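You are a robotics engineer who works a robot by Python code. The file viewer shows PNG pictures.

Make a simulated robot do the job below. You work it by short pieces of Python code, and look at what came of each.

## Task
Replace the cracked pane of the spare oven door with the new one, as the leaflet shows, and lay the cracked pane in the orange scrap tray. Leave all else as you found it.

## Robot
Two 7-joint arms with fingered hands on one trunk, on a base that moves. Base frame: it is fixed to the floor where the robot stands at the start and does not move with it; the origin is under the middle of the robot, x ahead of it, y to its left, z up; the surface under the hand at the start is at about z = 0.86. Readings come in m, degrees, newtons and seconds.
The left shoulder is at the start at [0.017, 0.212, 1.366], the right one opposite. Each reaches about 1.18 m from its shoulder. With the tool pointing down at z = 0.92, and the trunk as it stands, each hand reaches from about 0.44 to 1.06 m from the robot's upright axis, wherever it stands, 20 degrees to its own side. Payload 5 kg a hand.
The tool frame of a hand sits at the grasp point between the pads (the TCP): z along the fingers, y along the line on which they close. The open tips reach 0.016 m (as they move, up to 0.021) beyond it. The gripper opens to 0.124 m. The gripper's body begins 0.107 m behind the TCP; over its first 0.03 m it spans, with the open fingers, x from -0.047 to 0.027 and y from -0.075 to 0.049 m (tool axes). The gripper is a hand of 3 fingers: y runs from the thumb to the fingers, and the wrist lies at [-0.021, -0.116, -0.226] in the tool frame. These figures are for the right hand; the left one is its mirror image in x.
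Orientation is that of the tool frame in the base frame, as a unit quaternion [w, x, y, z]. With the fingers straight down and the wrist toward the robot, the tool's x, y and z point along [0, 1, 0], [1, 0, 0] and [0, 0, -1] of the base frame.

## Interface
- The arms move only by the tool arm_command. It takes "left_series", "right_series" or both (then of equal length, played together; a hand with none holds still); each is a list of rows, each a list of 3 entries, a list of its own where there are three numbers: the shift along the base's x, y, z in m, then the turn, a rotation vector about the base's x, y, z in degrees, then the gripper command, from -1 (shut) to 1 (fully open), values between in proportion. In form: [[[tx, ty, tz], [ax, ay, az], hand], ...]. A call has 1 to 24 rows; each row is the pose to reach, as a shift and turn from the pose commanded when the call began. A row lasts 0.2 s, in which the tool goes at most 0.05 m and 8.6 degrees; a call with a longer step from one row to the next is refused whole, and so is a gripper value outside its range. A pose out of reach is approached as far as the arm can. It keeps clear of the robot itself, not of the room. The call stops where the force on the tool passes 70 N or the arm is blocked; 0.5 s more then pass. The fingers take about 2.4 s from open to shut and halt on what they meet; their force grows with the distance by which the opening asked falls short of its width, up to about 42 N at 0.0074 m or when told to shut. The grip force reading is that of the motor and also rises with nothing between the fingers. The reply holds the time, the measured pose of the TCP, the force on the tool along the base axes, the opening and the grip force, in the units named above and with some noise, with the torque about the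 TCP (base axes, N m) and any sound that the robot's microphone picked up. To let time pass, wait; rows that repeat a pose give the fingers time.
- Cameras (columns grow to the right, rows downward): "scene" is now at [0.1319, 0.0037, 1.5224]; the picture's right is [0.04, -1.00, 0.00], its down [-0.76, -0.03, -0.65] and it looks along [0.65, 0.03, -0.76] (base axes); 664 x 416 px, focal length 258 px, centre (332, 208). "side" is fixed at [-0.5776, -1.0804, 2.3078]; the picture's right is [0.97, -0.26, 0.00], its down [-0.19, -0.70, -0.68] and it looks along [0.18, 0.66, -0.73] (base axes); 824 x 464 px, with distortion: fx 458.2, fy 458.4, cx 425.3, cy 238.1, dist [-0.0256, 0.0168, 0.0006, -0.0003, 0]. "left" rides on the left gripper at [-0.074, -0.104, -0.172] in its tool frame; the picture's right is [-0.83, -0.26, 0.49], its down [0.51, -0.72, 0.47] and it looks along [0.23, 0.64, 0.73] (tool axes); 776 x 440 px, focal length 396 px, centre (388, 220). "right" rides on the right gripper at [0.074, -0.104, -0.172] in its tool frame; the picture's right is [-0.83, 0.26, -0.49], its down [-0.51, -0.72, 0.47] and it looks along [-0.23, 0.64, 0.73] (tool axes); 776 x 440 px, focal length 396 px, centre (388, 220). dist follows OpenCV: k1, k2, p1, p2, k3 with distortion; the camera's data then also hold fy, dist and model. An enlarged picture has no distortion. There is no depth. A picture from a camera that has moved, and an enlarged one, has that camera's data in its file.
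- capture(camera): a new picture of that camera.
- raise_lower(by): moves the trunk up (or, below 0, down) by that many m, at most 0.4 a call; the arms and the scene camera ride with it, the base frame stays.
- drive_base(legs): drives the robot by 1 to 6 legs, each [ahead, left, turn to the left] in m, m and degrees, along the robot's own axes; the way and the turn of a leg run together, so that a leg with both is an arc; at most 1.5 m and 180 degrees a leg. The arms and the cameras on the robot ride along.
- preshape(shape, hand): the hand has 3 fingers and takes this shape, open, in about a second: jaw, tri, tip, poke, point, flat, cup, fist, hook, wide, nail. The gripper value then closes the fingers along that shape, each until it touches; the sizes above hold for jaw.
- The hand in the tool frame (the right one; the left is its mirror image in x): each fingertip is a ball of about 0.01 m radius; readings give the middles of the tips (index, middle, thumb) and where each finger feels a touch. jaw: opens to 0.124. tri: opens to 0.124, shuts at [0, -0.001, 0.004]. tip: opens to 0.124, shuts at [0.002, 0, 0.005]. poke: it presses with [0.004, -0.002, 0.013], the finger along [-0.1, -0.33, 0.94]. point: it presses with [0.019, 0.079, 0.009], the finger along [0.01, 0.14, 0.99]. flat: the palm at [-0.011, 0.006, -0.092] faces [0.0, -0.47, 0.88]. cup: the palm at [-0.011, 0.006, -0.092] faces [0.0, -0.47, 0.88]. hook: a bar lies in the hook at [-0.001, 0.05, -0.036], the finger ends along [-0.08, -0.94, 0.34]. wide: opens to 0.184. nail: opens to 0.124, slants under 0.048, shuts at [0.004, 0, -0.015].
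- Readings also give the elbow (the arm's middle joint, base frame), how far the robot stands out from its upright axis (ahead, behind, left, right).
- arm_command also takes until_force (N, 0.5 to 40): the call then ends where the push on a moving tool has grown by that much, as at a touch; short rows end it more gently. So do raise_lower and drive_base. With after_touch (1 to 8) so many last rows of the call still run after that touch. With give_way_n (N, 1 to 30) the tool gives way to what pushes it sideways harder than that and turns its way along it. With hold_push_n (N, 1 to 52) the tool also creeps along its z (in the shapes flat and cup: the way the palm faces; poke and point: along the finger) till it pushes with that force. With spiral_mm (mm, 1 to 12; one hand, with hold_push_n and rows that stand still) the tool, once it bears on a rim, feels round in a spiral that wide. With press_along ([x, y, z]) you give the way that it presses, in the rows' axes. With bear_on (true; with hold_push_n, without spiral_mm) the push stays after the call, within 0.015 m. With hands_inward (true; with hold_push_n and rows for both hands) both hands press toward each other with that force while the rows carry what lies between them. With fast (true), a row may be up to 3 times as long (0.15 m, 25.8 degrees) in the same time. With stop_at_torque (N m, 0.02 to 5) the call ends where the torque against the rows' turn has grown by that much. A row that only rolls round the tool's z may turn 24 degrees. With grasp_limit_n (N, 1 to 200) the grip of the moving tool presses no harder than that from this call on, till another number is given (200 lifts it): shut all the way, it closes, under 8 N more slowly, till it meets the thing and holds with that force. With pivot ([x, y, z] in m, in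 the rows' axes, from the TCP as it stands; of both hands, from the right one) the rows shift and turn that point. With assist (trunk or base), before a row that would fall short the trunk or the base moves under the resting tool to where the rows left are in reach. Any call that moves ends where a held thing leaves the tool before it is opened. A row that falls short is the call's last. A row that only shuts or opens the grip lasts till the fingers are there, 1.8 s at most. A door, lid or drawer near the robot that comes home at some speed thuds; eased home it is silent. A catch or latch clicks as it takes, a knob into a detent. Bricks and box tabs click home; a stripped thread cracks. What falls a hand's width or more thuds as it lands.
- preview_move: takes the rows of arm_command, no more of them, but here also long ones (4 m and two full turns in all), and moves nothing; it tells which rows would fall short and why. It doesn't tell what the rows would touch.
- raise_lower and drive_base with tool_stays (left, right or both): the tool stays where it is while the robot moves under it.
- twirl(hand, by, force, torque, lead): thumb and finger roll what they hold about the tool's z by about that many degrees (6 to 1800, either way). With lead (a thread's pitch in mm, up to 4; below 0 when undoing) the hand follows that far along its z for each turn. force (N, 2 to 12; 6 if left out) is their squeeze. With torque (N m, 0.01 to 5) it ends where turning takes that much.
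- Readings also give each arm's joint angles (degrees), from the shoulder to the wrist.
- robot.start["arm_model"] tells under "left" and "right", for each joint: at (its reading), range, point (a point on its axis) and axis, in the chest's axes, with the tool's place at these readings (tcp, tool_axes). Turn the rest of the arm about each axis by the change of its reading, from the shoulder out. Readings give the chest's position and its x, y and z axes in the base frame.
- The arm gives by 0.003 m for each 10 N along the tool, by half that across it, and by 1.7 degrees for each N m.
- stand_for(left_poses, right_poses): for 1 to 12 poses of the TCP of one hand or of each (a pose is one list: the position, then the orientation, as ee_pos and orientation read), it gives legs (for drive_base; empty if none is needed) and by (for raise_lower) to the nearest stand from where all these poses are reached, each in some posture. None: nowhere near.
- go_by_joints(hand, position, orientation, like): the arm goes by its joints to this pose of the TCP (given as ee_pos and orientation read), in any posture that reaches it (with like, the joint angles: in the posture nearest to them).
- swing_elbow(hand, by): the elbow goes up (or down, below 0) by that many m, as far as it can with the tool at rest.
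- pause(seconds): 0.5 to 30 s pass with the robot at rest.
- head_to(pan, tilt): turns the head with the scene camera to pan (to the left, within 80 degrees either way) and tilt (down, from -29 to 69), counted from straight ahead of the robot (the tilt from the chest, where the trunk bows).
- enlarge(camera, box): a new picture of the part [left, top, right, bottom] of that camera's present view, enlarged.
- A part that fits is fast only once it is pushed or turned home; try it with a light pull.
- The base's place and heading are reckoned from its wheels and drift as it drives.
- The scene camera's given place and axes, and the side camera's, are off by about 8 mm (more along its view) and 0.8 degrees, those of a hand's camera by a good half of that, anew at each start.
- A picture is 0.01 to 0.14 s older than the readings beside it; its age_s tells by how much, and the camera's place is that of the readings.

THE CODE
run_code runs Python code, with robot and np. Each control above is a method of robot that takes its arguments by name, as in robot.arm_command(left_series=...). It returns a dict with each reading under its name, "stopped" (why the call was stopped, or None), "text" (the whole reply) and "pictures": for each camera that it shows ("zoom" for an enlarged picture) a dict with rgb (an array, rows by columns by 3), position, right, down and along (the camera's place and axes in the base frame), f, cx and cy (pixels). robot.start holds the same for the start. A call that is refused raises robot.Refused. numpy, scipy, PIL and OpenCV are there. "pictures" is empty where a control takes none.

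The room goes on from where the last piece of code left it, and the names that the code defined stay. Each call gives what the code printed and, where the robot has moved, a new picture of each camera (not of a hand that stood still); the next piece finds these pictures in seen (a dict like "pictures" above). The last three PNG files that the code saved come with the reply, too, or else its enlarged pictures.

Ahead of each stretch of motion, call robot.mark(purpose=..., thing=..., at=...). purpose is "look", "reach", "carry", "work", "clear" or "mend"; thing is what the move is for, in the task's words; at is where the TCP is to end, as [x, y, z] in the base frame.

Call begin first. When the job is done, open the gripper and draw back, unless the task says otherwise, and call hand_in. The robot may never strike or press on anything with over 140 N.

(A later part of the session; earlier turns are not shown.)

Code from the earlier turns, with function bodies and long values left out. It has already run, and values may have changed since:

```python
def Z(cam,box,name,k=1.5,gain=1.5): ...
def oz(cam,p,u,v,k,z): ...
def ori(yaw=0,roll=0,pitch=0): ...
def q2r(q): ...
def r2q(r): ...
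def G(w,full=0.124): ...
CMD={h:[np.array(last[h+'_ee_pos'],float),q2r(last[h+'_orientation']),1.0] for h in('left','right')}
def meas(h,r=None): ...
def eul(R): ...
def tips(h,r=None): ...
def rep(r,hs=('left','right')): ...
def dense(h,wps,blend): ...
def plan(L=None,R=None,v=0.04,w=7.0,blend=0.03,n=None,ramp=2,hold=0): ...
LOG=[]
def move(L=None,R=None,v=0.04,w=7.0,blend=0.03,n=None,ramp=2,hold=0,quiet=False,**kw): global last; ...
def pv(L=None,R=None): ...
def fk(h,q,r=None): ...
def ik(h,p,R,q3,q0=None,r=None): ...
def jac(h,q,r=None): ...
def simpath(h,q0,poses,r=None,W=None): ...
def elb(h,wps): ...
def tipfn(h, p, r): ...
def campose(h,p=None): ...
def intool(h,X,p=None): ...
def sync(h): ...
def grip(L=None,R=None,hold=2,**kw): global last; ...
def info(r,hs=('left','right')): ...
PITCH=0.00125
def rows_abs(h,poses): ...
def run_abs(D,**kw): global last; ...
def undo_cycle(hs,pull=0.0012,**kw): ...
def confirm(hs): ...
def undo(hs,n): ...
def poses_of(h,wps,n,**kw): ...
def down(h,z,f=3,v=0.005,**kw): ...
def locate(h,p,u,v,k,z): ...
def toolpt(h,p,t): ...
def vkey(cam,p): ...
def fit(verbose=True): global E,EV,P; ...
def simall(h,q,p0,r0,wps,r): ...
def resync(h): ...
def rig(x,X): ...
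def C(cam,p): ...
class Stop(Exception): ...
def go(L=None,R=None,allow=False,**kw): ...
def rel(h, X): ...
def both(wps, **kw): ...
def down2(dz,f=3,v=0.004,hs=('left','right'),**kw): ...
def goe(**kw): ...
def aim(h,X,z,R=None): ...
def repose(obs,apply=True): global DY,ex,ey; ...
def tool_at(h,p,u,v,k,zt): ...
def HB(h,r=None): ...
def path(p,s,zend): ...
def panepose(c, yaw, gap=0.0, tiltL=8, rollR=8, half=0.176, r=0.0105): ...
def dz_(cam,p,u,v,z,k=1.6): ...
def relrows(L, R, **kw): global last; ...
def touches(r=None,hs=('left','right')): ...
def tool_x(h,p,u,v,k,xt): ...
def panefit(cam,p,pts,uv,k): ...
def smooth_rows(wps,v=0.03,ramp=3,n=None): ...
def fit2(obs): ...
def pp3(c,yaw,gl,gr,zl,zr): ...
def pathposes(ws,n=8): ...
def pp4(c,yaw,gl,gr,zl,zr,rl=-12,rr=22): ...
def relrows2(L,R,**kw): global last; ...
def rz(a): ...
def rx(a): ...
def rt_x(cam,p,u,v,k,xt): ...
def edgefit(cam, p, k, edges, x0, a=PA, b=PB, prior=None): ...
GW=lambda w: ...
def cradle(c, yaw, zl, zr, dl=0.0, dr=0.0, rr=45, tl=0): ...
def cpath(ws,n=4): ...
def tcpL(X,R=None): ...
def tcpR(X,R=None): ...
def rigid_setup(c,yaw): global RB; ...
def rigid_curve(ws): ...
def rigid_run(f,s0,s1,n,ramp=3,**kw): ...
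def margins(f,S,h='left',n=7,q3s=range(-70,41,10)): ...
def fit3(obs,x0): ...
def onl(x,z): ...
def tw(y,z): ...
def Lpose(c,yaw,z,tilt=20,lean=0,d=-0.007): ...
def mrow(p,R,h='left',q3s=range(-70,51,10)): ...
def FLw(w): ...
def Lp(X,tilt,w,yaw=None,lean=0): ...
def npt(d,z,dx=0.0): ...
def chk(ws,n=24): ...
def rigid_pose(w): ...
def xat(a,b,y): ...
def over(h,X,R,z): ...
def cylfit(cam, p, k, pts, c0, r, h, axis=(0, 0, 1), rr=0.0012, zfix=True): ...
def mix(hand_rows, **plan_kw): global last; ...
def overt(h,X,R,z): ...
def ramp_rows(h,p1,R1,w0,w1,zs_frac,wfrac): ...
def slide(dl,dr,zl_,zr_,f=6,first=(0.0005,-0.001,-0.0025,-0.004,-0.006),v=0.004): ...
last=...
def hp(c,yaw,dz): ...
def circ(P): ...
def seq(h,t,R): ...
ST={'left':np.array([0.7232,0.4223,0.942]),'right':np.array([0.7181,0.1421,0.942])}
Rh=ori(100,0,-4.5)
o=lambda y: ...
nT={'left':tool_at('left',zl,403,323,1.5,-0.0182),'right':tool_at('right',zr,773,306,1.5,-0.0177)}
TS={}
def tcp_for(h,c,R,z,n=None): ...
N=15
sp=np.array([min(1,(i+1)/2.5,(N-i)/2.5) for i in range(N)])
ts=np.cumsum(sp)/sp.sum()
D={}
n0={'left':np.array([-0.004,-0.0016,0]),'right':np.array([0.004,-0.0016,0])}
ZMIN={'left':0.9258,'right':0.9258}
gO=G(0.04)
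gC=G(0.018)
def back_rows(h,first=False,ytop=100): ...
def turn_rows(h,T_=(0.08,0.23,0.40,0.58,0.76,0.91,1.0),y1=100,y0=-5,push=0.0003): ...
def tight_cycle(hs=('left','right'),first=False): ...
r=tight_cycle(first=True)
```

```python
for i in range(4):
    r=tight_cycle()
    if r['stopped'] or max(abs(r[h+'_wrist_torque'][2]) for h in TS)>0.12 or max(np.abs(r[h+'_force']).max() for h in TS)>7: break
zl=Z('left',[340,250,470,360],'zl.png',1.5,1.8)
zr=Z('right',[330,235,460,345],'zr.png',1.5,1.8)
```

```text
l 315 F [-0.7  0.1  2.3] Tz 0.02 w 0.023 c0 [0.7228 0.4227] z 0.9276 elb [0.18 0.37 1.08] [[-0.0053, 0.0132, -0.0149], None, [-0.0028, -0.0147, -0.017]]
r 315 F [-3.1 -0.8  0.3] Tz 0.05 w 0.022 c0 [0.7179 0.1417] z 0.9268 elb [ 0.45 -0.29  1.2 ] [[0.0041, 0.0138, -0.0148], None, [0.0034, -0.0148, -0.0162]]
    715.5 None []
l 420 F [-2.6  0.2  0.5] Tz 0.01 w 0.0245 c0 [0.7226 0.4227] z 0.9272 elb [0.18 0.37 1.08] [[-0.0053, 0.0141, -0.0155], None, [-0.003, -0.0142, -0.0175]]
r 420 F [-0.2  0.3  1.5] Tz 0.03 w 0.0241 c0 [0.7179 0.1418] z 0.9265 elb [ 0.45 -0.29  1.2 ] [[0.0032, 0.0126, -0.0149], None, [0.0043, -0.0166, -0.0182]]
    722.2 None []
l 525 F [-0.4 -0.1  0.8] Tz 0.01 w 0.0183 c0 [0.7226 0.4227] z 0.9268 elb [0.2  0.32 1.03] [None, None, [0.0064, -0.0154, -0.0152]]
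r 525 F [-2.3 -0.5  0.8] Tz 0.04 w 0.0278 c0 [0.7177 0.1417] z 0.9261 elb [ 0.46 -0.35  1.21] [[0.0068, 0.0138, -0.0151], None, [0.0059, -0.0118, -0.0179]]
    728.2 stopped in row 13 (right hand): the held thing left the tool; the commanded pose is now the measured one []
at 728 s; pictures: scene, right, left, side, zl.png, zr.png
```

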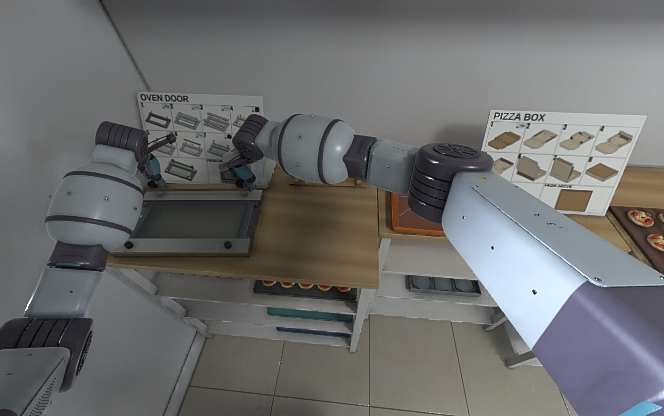

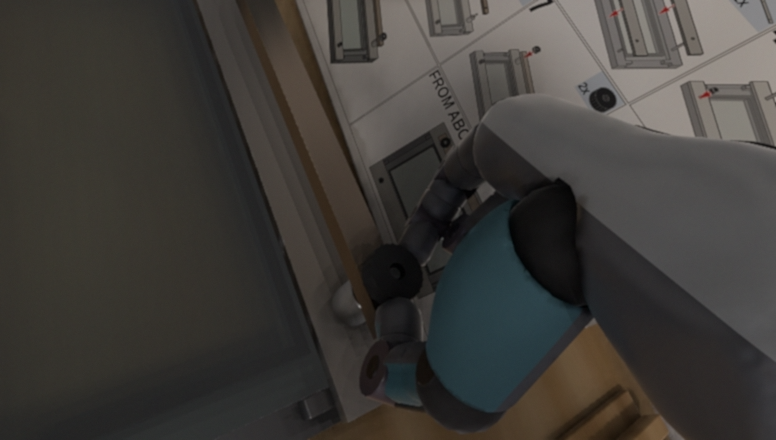

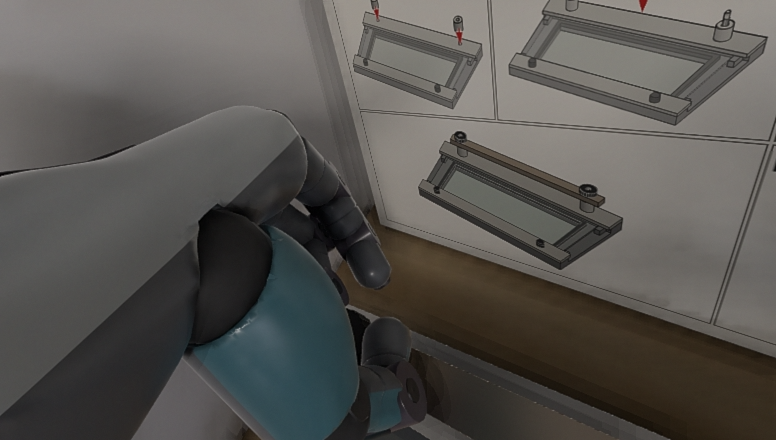

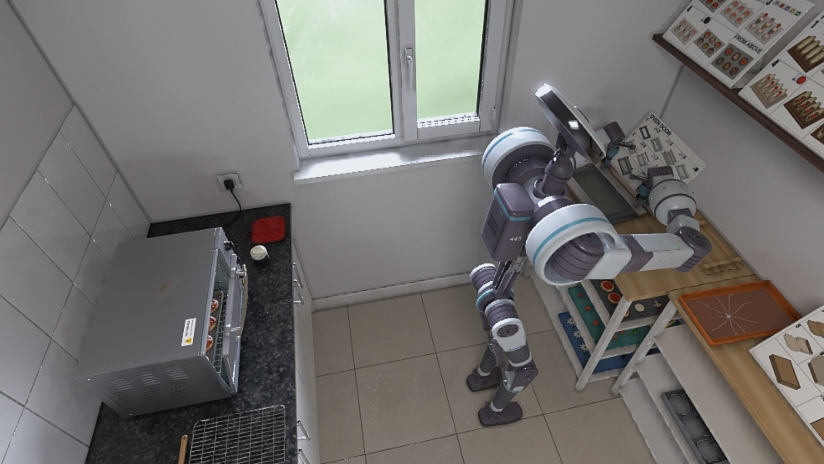

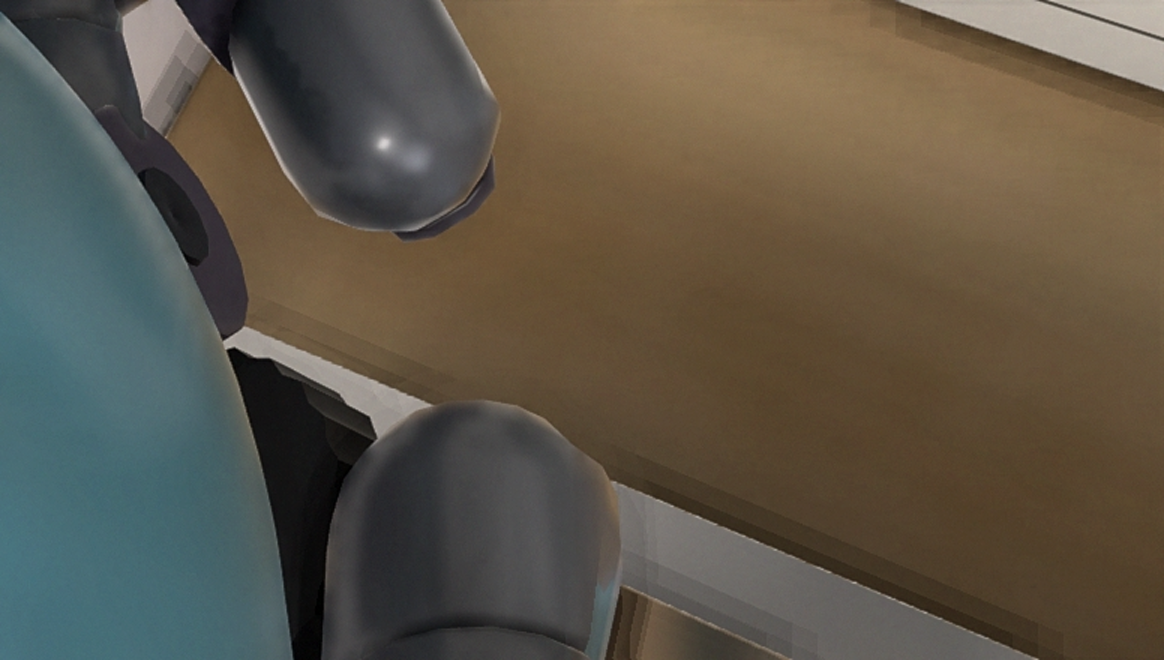

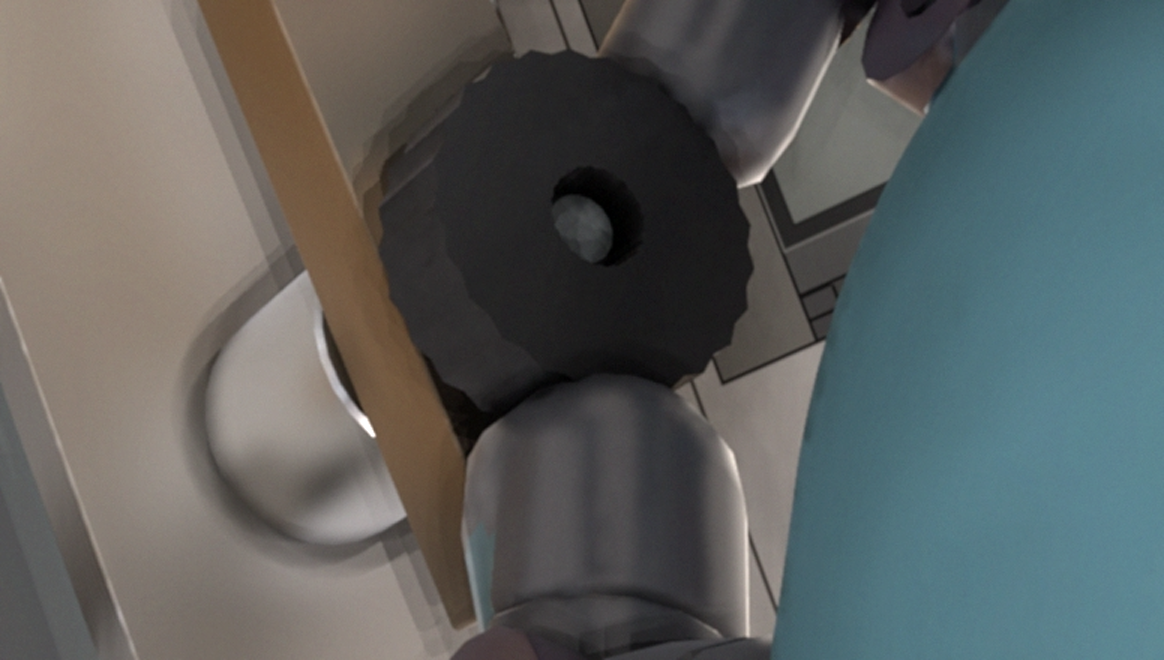

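```python
print(r['text'])
for h in TS: print(h,campose(h)[0],eul(campose(h)[1]),CMD[h][0],eul(CMD[h][1]))
for q in LOG[-4:]: print(q['clock'],q['left_joint angles'],q['right_joint angles'],q['chest position'],q['trunk travel left (down, up)'])
zs=Z('scene',[90,130,290,270],'zs.png',1.5,1.3)
```

```text
clock: 728.2
left_ee_pos: [0.7229, 0.424, 0.9244]
left_orientation: [-0.006, 0.354, 0.935, 0.002]
left_force: [-0.4, -0.1, 0.8]
left_wrist_torque: [0.0, 0.03, 0.01]
left_grip_width: 0.0183
left_gripper_force: 0.0
left_shape: nail
left_fingertips: [[-0.0051, 0.0192, -0.0144], [0.0129, -0.003, -0.0569], [-0.0021, -0.0199, -0.0158]]
left_touch: [-, -, [0.0064, -0.0154, -0.0152]]
left_joint angles: [33.6, 37.1, -1.8, 84.9, 9.9, -82.9, 43.7]
left_elbow: [0.2039, 0.3182, 1.0339]
right_ee_pos: [0.7224, 0.1397, 0.9235]
right_orientation: [-0.005, 0.357, 0.934, -0.001]
right_force: [-2.3, -0.5, 0.8]
right_wrist_torque: [0.05, -0.07, 0.04]
right_grip_width: 0.0278
right_gripper_force: 10.8
right_shape: nail
right_fingertips: [[0.0054, 0.0211, -0.0153], [-0.0119, -0.0029, -0.0712], [0.0028, -0.02, -0.0182]]
right_touch: [[0.0068, 0.0138, -0.0151], -, [0.0059, -0.0118, -0.0179]]
right_joint angles: [79.6, -0.8, -88.0, 66.3, 56.1, -49.9, 25.6]
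right_elbow: [0.4614, -0.3517, 1.2081]
left joints allow a turn about the tool's z of: [140.0, -120.0]
right joints allow a turn about the tool's z of: [90.0, -60.0]
trunk travel left (down, up): [-0.552, 0.011]
robot x, y, heading: [0.0033, -0.1823, -0.0]
stands out: [0.78, 0.26, 0.665, 0.281]
chest position: [-0.0033, -0.1835, 1.3732]
chest axes: [[0.986, -0.0011, -0.1666], [0.0014, 1.0, 0.0017], [0.1665, -0.0019, 0.986]]
head pan, tilt: [2.5, 49.5]
stops so far: 1
stopped in row 13 (right hand): the held thing left the tool; the commanded pose is now the measured one
left [0.723  0.4252 0.9247] [48.4   0.81 -0.1 ] [0.7229 0.424  0.9244] [48.53  0.72  0.03]
right [0.7225 0.1401 0.9232] [48.28  0.45  0.18] [0.7224 0.1397 0.9235] [48.16  0.49  0.31]
709.5 [33.0, 45.2, -1.2, 77.2, 51.0, -67.4, -14.0] [78.4, -8.4, -89.0, 65.4, 32.3, -79.0, 84.9] [-0.0064, -0.1811, 1.3731] [-0.552, 0.011]
715.5 [33.1, 45.9, -1.9, 77.2, 51.8, -67.0, -13.7] [78.2, -8.5, -88.5, 65.3, 31.9, -79.5, 84.3] [-0.0056, -0.1803, 1.3729] [-0.552, 0.011]
722.2 [33.1, 45.9, -1.9, 77.1, 52.0, -66.9, -13.7] [77.5, -8.8, -87.6, 64.8, 31.0, -79.9, 83.0] [-0.0059, -0.1815, 1.3722] [-0.552, 0.011]
728.2 [33.6, 37.1, -1.8, 84.9, 9.9, -82.9, 43.7] [79.6, -0.8, -88.0, 66.3, 56.1, -49.9, 25.6] [-0.0033, -0.1835, 1.3732] [-0.552, 0.011]
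at 728 s; pictures: zs.png
```

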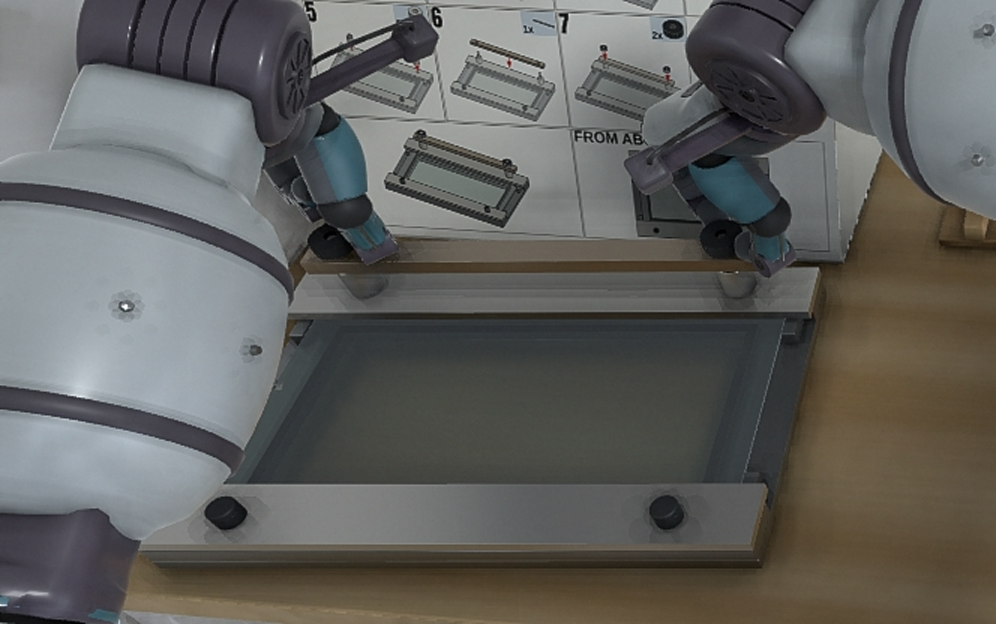

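```python
for nm,(u,v,z) in dict(capL=(226,508,0.904),capR=(666,508,0.904),nutL=(329,238,0.946),nutR=(720,235,0.946)).items(): print(nm,oz('scene',zs,u,v,1.5,z))
print('nutR by right cam',oz('right',zr,597,216,1.5,0.9455),oz('right',zr,597,216,1.5,0.943))
edge=[(232,348),(270,358),(300,385),(322,420),(335,460)]
P=np.array([oz('left',zl,u,v,1.5,0.9455) for u,v in edge]); print(P)
zl2=Z('left',[300,200,600,440],'zl2.png',1.5,2.2)
zr2=Z('right',[180,150,480,440],'zr2.png',1.5,2.0)
zs2=Z('scene',[135,160,185,200],'zs2.png',1.5,1.6)
```

```text
capL [0.5    0.4153 0.904 ]
capR [0.5115 0.1381 0.904 ]
nutL [0.6983 0.4266 0.946 ]
nutR [0.7119 0.1482 0.946 ]
nutR by right cam [0.7138 0.1488 0.9455] [0.7157 0.1494 0.943 ]
[[0.7175 0.4344 0.9455]
 [0.7182 0.4304 0.9455]
 [0.7173 0.4264 0.9455]
 [0.7157 0.4229 0.9455]
 [0.7135 0.42   0.9455]]
at 728 s; pictures: zl2.png, zr2.png, zs2.png
```

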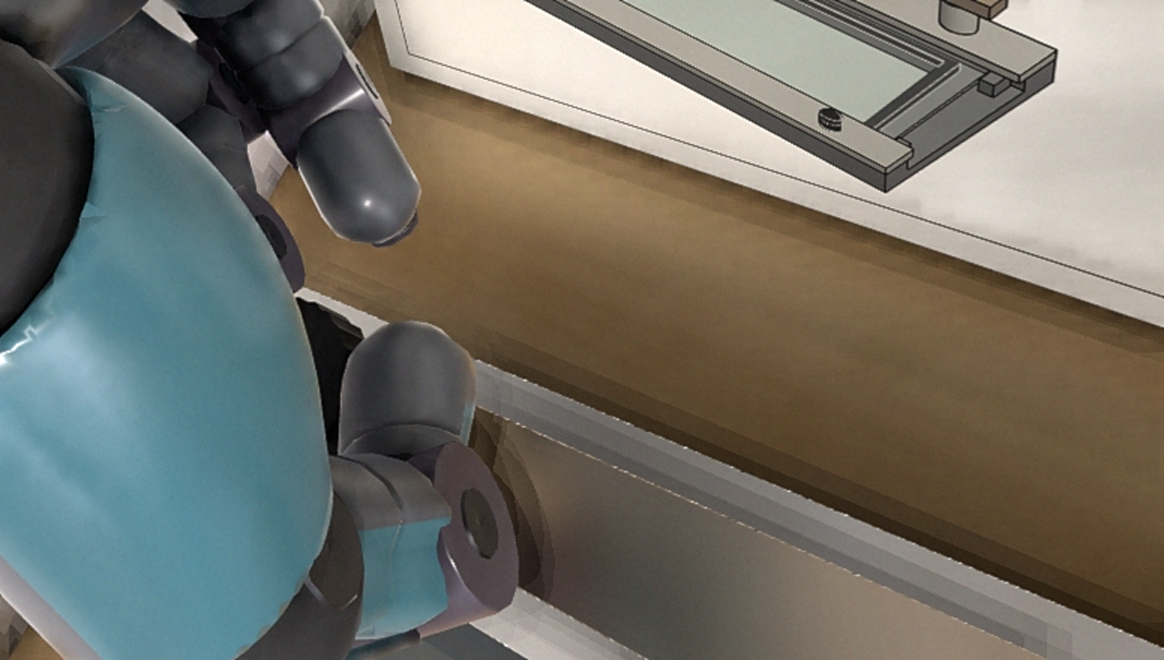

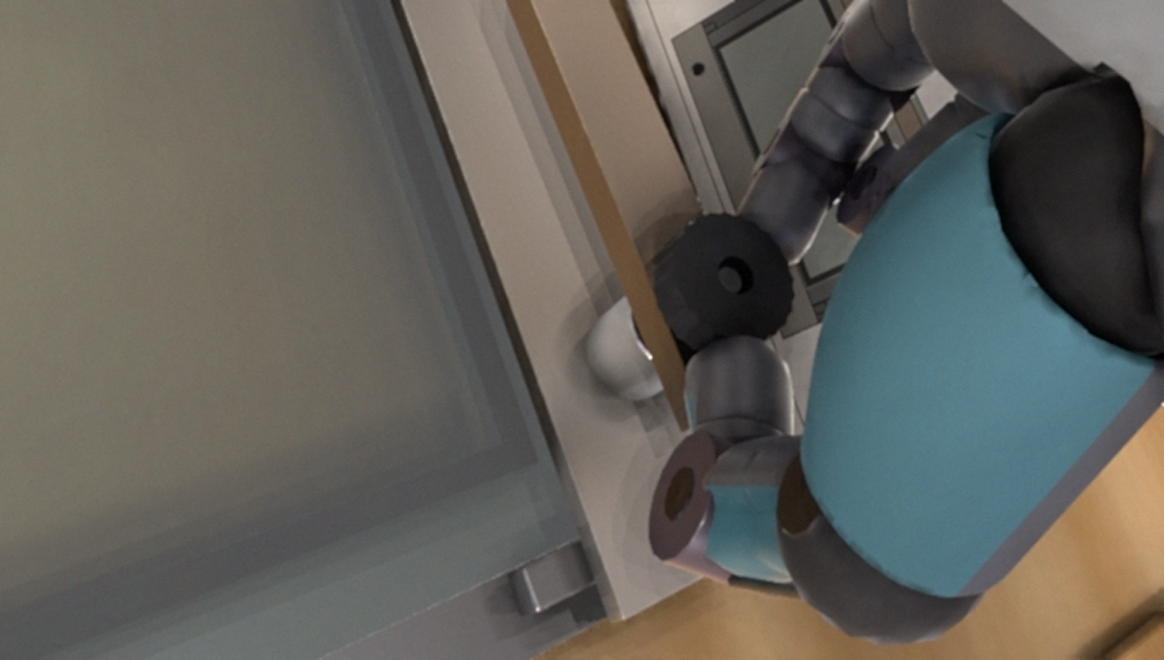

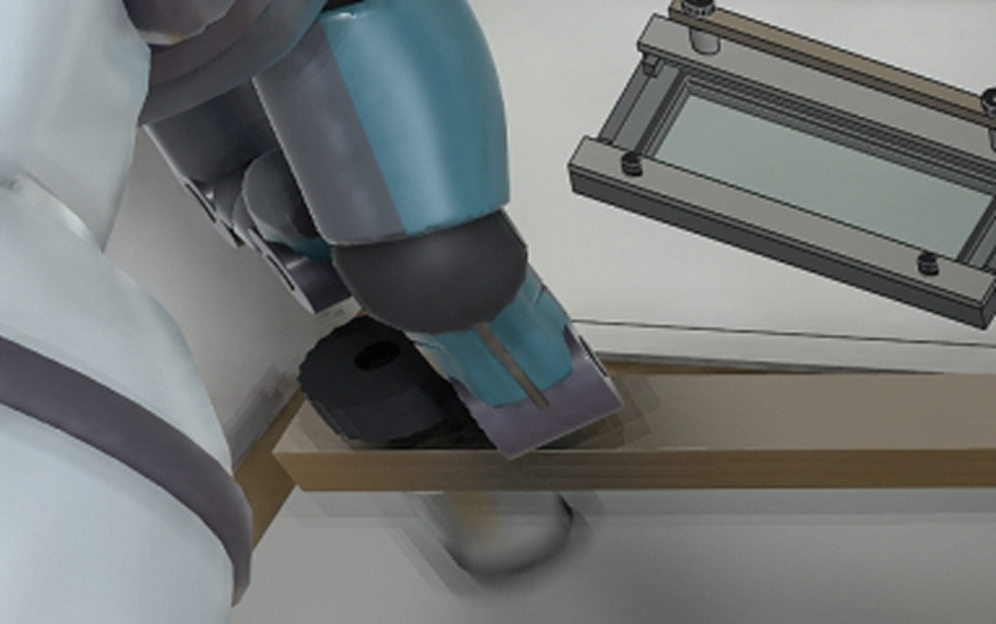

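```python
TS['left']['c1']=np.array([0.7025,0.4303]); TS['right']['c1']=np.array([0.7135,0.1493])
robot.mark(purpose='mend',thing='knurled nuts',at=list(tcp_for('right',TS['right']['c1'],ori(100),0.930,n0['right']).round(4)))
D={}
for h in TS:
    p0,r0,_=CMD[h]; y=eul(r0)[0]; cur=(p0+r0.apply(n0[h]))[:2]
    ps=[(p0,r0,gO)]
    for a,yy,z in ((0.0,y,0.9285),(0.25,y+3,0.932),(0.6,y+11,0.933),(0.9,y+19,0.933),(1,y+27,0.933),(1,y+35,0.933),(1,y+43,0.932),(1,y+49,0.931),(1,100,0.930)):
        R_=ori(yy); ps.append((tcp_for(h,cur+(TS[h]['c1']-cur)*a,R_,z,n0[h]),R_,gO))
    D[h]=ps
r=run_abs(D); info(r)
zl=Z('left',[325,235,475,375],'zl.png',1.5,2.0)
zr=Z('right',[315,220,465,360],'zr.png',1.5,2.0)
```

```text
left [0.6979 0.4334 0.9298] [99.82  0.27 -0.09] F [-0.2, -1.3, 0.1] T [0.03, 0.05, -0.02] w 0.0402 gf 0.1 idx [-0.0033  0.0297 -0.0144] th [-0.0031 -0.0307 -0.0162] elb [0.28 0.25 1.03]
  right [0.7177 0.1521 0.9306] [100.03   0.16   0.2 ] F [-0.5, 0.8, 0.0] T [-0.01, 0.01, 0.0] w 0.0398 gf 0.1 idx [ 0.0039  0.0303 -0.0158] th [ 0.0031 -0.0305 -0.0173] elb [ 0.45 -0.27  1.22]
at 732 s; pictures: scene, right, left, side, zl.png, zr.png
```

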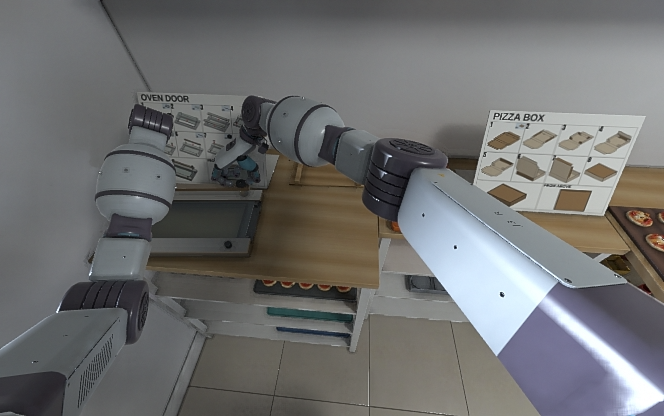

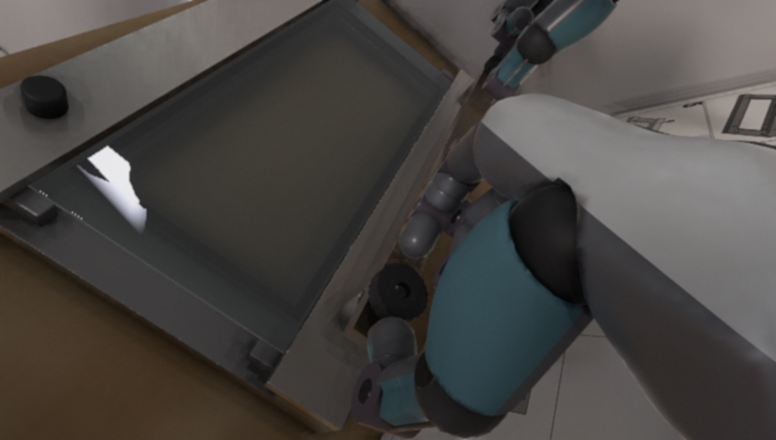

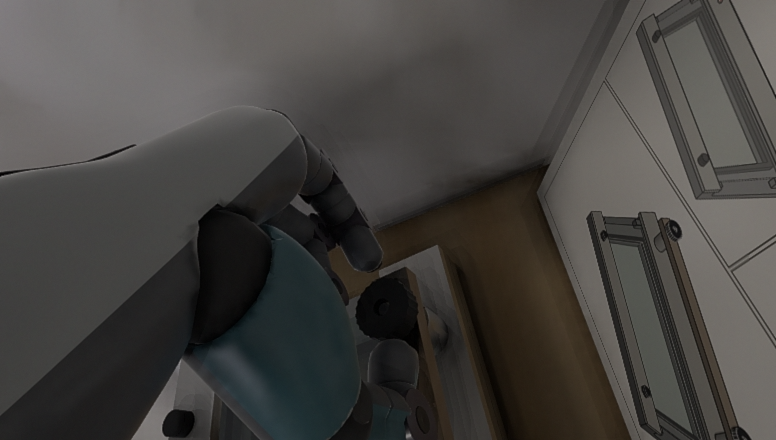

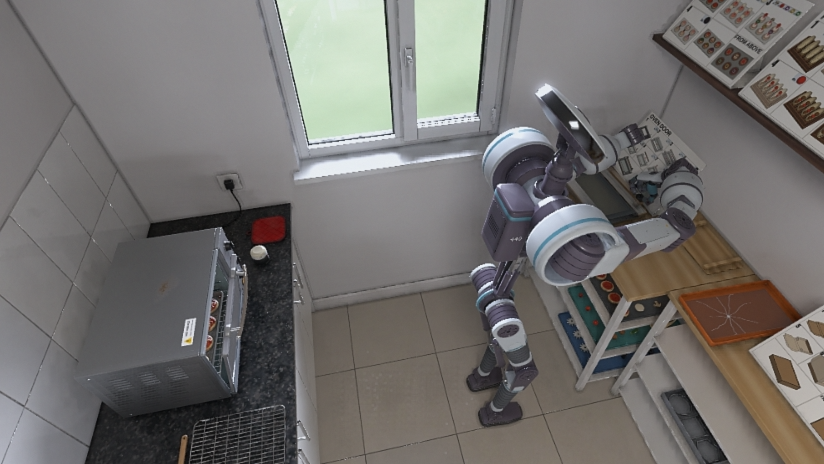

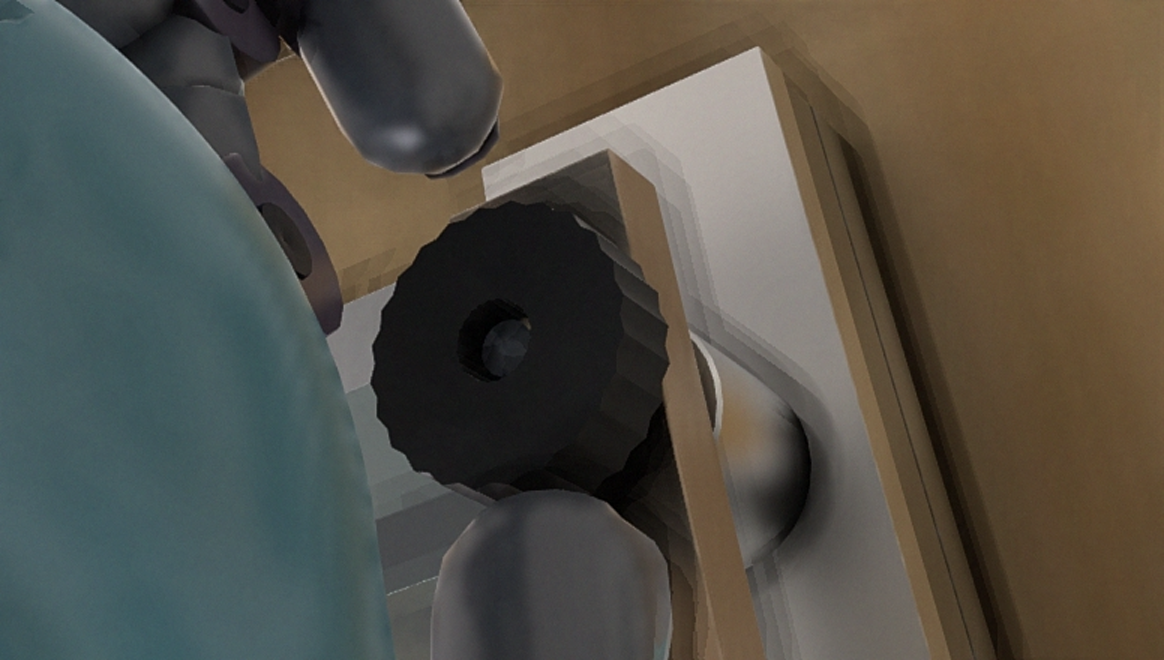

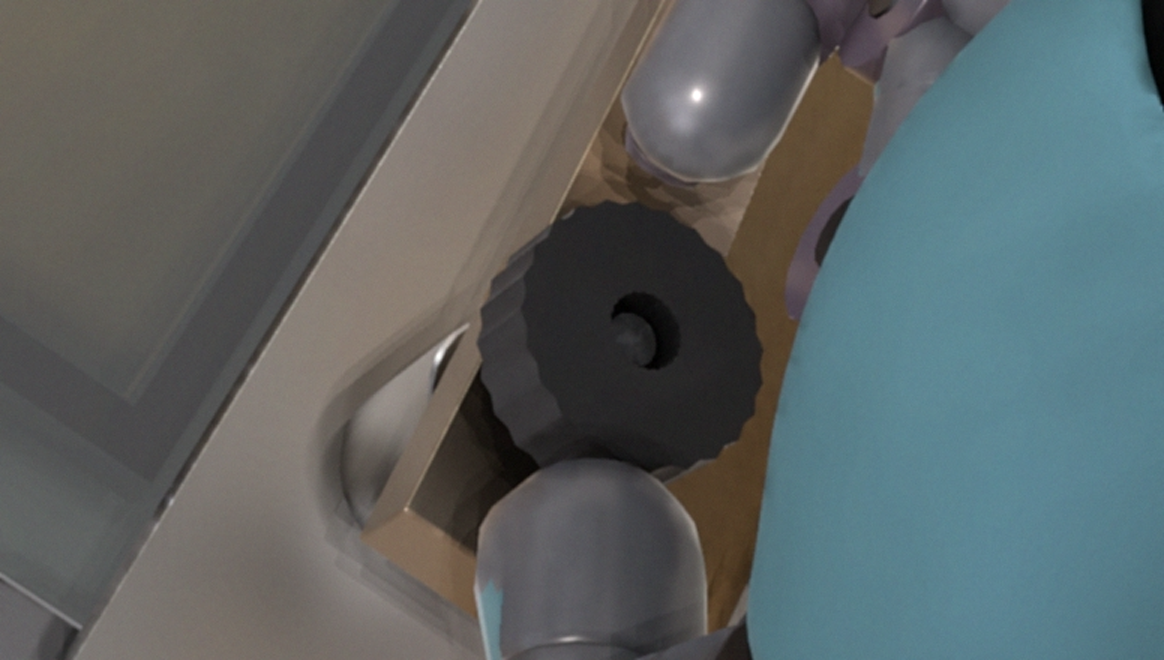

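```python
ztop=0.9449
for h,p,(u,v) in (('left',zl,(494,340)),('right',zr,(645,330))):
    t=tool_at(h,p,u,v,1.5,CMD[h][0][2]-ztop); print(h,t,oz(h,p,u,v,1.5,ztop))
    e=ori(100).apply(np.r_[t[:2]-nT[h][:2],0])[:2]; print('  err vs earlier held place',e.round(4))
    TS[h]['e']=e
```

```text
left [-0.0046 -0.0022 -0.0149] [0.7031 0.4318 0.9449]
  err vs earlier held place [ 0.0013 -0.001 ]
right [ 0.0035 -0.0023 -0.0149] [0.7149 0.1498 0.9449]
  err vs earlier held place [ 0.0002 -0.0012]
at 732 s; pictures: none, as the robot has not moved
```

```python
TS['left'].update(c1=np.array([0.7030,0.4303]),c0=np.array([0.7025,0.4300]),z=0.9268,deg=440)
TS['right'].update(c1=np.array([0.7140,0.1490]),c0=np.array([0.7136,0.1490]),z=0.9268,deg=470)
ZMIN={'left':0.9258,'right':0.9260}
def cen(h,yy): s=TS[h]; return s['c0']+(s['c1']-s['c0'])*(yy+5)/105
def back_rows(h,ytop=100):
    s=TS[h]; p0,r0,_=CMD[h]; y=eul(r0)[0]; z=max(s['z'],ZMIN[h]); ps=[(p0,r0,gO)]
    for t,dz in ((0.08,0.004),(0.26,0.007),(0.46,0.008),(0.66,0.008),(0.84,0.007),(0.96,0.004),(1.0,0.0)):
        yy=y+(ytop-y)*t; R_=ori(yy); ps.append((tcp_for(h,cen(h,yy),R_,z+dz,n0[h]),R_,gO))
    ps.append((ps[-1][0],ps[-1][1],gC)); return ps
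def turn_rows(h,y1=100,y0=-5,N=11):
    s=TS[h]; z=max(s['z'],ZMIN[h]); ps=[]
    sp=np.array([min(1,(i+1)/2.2,(N-i)/2.2) for i in range(N)]); ts=np.cumsum(sp)/sp.sum()
    for t in ts:
        yy=y1+(y0-y1)*t; R_=ori(yy); ps.append((tcp_for(h,cen(h,yy),R_,z-PITCH*(y1-y0)/360*t+0.0007*np.sin(np.pi*t),n0[h]),R_,gC))
    return ps
def after(r,hs,deg=105):
    for h in hs:
        s=TS[h]; s['z']-=PITCH*deg/360; s['deg']+=deg
        F=np.array(r[h+'_force']); d=np.clip(F[:2]*0.00008,-0.0004,0.0004); s['c0']=s['c0']+d
        print(h[0],s['deg'],'F',F,'Tz',r[h+'_wrist_torque'][2],'w',r[h+'_grip_width'],'c0',s['c0'],'z %.4f'%s['z'],r[h+'_ee_pos'][2],'elb',np.round(r[h+'_elbow'],2),r.get(h+'_touch'))
    print('   ',r['clock'],r['stopped'],[l for l in r['text'].split('\n') if 'leant' in l or 'sound' in l or 'heard' in l or 'short' in l])
def tight_cycle(hs=('left','right')):
    r=run_abs({h:back_rows(h)+turn_rows(h) for h in hs}); after(r,hs); return r
def ok(r): return not r['stopped'] and max(abs(r[h+'_wrist_torque'][2]) for h in TS)<0.12 and max(np.abs(r[h+'_force']).max() for h in TS)<6 and all(0.019<r[h+'_grip_width']<0.0265 for h in TS)
robot.mark(purpose='work',thing='knurled nuts',at=list(turn_rows('right')[-1][0].round(4)))
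D={}
for h in TS:
    p=tcp_for(h,TS[h]['c1'],ori(100),TS[h]['z'],n0[h]); D[h]=[(p,ori(100),gO),(p,ori(100),gC)]+turn_rows(h)
r=run_abs(D,grasp_limit_n=10); after(r,TS)
if ok(r): r=tight_cycle()
zl=Z('left',[325,235,475,375],'zl.png',1.5,2.0)
zr=Z('right',[315,220,465,360],'zr.png',1.5,2.0)
```

```text
l 545 F [ 1.1 -0.8  1.4] Tz 0.01 w 0.0249 c0 [0.7026 0.4299] z 0.9264 0.9276 elb [0.16 0.39 1.08] [[-0.0058, 0.0133, -0.0149], None, [-0.0028, -0.0157, -0.0172]]
r 575 F [-0.5  2.3  2.4] Tz 0.0 w 0.0225 c0 [0.7136 0.1492] z 0.9264 0.9274 elb [ 0.45 -0.28  1.21] [[0.004, 0.0131, -0.016], None, [0.0035, -0.0148, -0.0177]]
    736.3 None []
Traceback (most recent call last):
  File "code279", line 30, in <module>
    if ok(r): r=tight_cycle()
                ~~~~~~~~~~~^^
  File "code279", line 23, in tight_cycle
    r=run_abs({h:back_rows(h)+turn_rows(h) for h in hs}); after(r,hs); return r
  File "code28", line 10, in run_abs
    r=robot.arm_command(**{h+'_series':rows_abs(h,ps) for h,ps in D.items()},**kw); last=r; LOG.append(r)
Refused: row 3 steps farther than a row can; nothing moved
at 736 s; pictures: scene, right, left, side
```

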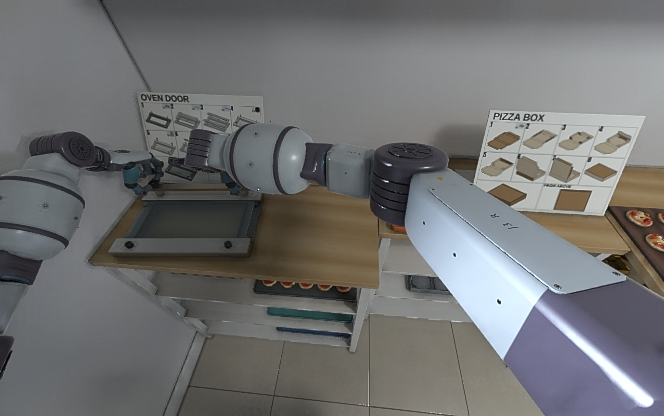

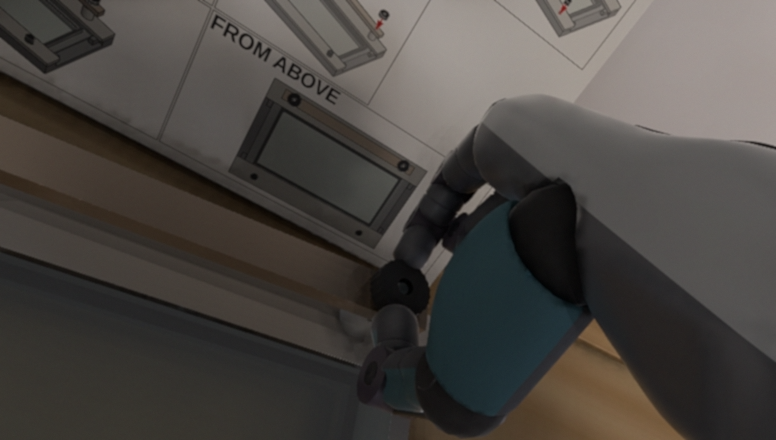

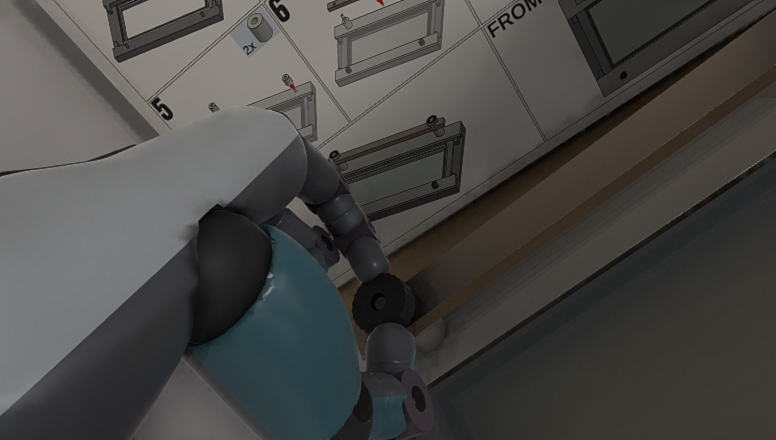

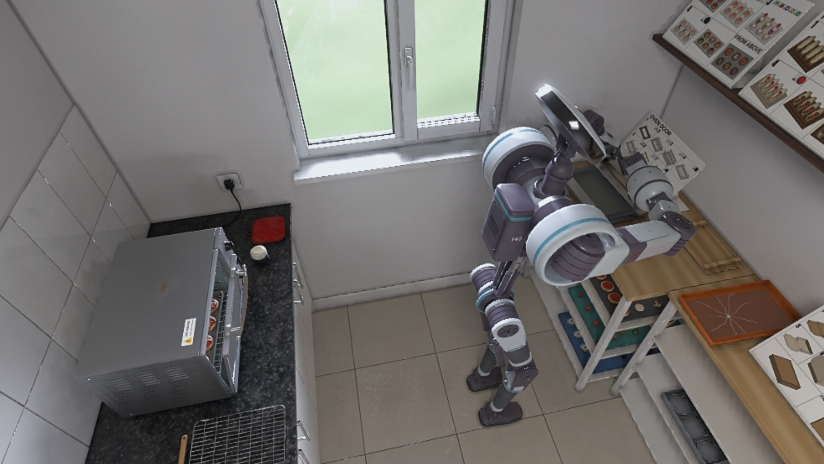

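```python
print(last['stands out'])
def back_rows(h,ytop=100):
    s=TS[h]; p0,r0,_=CMD[h]; y=eul(r0)[0]; z=max(s['z'],ZMIN[h]); ps=[(p0,r0,gO)]
    ya,yb=y+8,ytop-8; n=int(np.ceil((yb-ya)/22.5))
    for yy,dz in [(ya,0.007)]+[(v,0.007) for v in np.linspace(ya,yb,n+1)[1:]]+[(ytop-2,0.002),(ytop,0.0)]:
        R_=ori(yy); ps.append((tcp_for(h,cen(h,yy),R_,z+dz,n0[h]),R_,gO))
    ps.append((ps[-1][0],ps[-1][1],gC)); return ps
def tight_cycle(hs=('left','right')):
    r=run_abs({h:back_rows(h)+turn_rows(h,y0=-2) for h in hs}); after(r,hs,102); return r
for i in range(2):
    r=tight_cycle()
    if not ok(r): break
zl=Z('left',[325,235,475,375],'zl.png',1.5,2.0)
zr=Z('right',[315,220,465,360],'zr.png',1.5,2.0)
```

```text
[0.787, 0.26, 0.719, 0.288]
l 647 F [ 0.1 -2.1  0. ] Tz 0.01 w 0.0229 c0 [0.7026 0.4298] z 0.9261 0.9274 elb [0.15 0.39 1.08] [[-0.0068, 0.0124, -0.0148], None, [-0.0034, -0.0162, -0.0169]]
r 677 F [-1.  -0.7  2.2] Tz 0.03 w 0.0224 c0 [0.7135 0.1491] z 0.9261 0.9272 elb [ 0.45 -0.29  1.21] [[0.0042, 0.0133, -0.0152], None, [0.0046, -0.0159, -0.0174]]
    743.0 None []
l 749 F [-2.5 -1.8  0.9] Tz 0.07 w 0.023 c0 [0.7024 0.4296] z 0.9257 0.9273 elb [0.16 0.39 1.08] [[-0.0041, 0.0129, -0.0149], None, [-0.0043, -0.0154, -0.0166]]
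r 779 F [ 2.2 -0.1  0.9] Tz -0.01 w 0.023 c0 [0.7137 0.1491] z 0.9257 0.928 elb [ 0.46 -0.29  1.22] [[0.0042, 0.0137, -0.0147], None, [0.0055, -0.0159, -0.0156]]
    749.8 None []
at 750 s; pictures: scene, side, zl.png, zr.png
```

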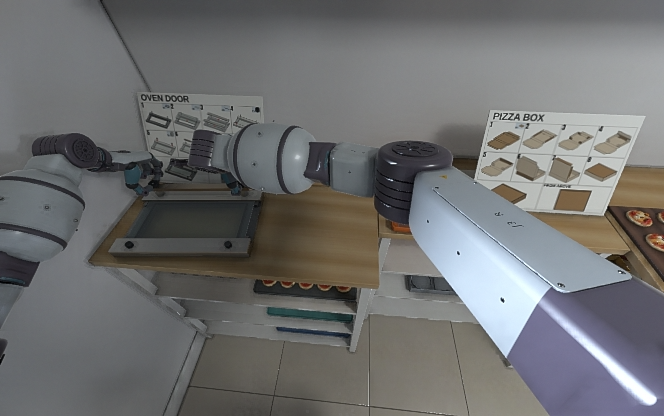

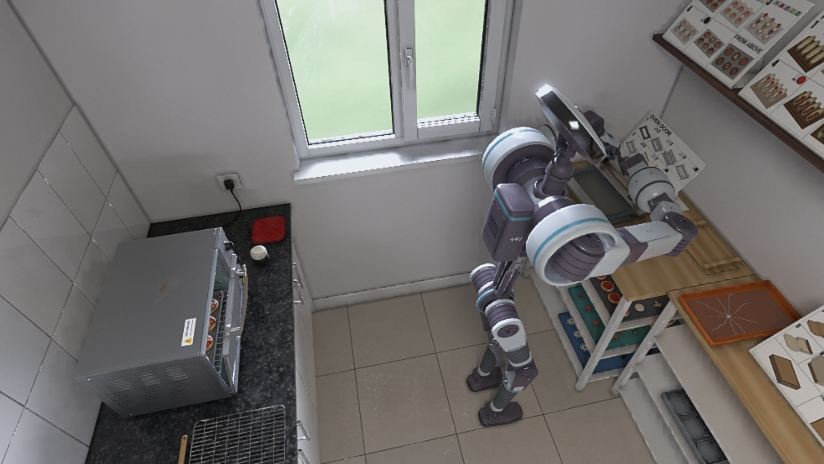

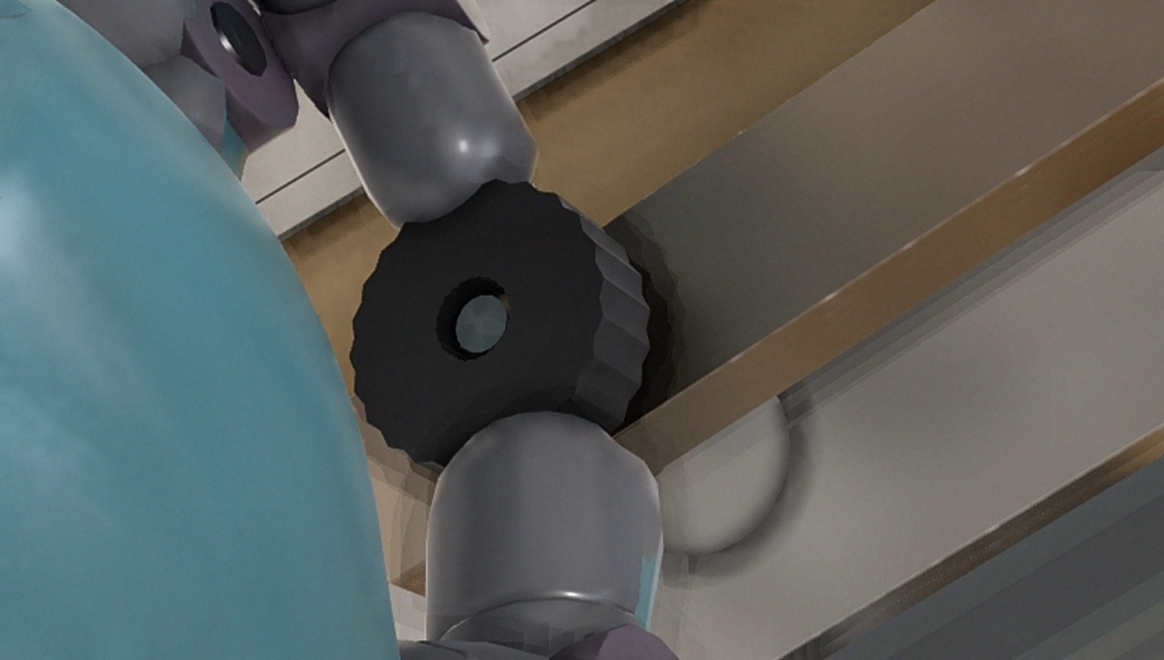

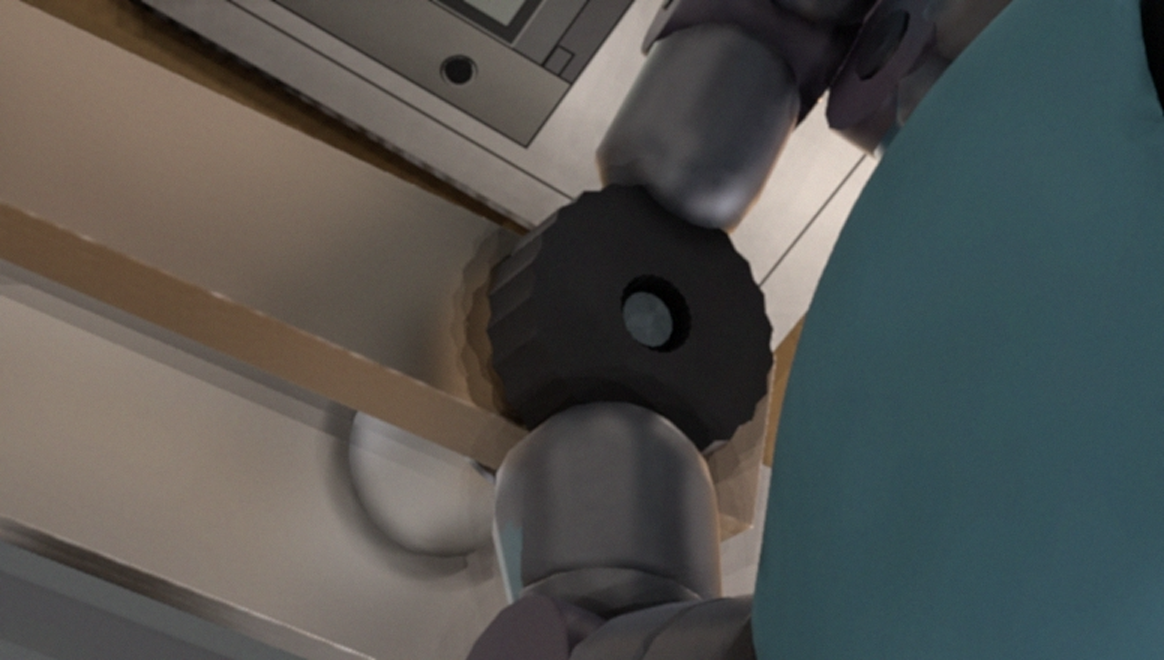

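```python
for i in range(2):
    r=tight_cycle()
    if not ok(r): break
zl=Z('left',[345,270,415,335],'zl.png',1.5,2.2)
zr=Z('right',[370,255,440,320],'zr.png',1.5,2.2)
```

```text
l 851 F [ 1.7 -0.2  0.1] Tz 0.01 w 0.022 c0 [0.7025 0.4296] z 0.9254 0.9272 elb [0.15 0.39 1.09] [[-0.0046, 0.0131, -0.0152], None, [-0.0041, -0.0166, -0.0168]]
r 881 F [-0.4 -0.2  0.3] Tz 0.03 w 0.0237 c0 [0.7136 0.1491] z 0.9254 0.9276 elb [ 0.45 -0.28  1.21] [[0.0024, 0.0138, -0.0156], None, [0.0058, -0.0171, -0.0162]]
    756.6 None []
l 953 F [ 0.9 -0.5  0.6] Tz 0.02 w 0.0226 c0 [0.7026 0.4296] z 0.9250 0.9271 elb [0.15 0.4  1.09] [[-0.0065, 0.0134, -0.015], None, [-0.0035, -0.0162, -0.0162]]
r 983 F [-0.1  0.9  1.9] Tz 0.01 w 0.0239 c0 [0.7136 0.1492] z 0.9250 0.9275 elb [ 0.46 -0.28  1.21] [[0.0049, 0.0125, -0.0151], None, [0.0025, -0.0163, -0.0171]]
    763.6 None []
at 764 s; pictures: scene, side, zl.png, zr.png
```

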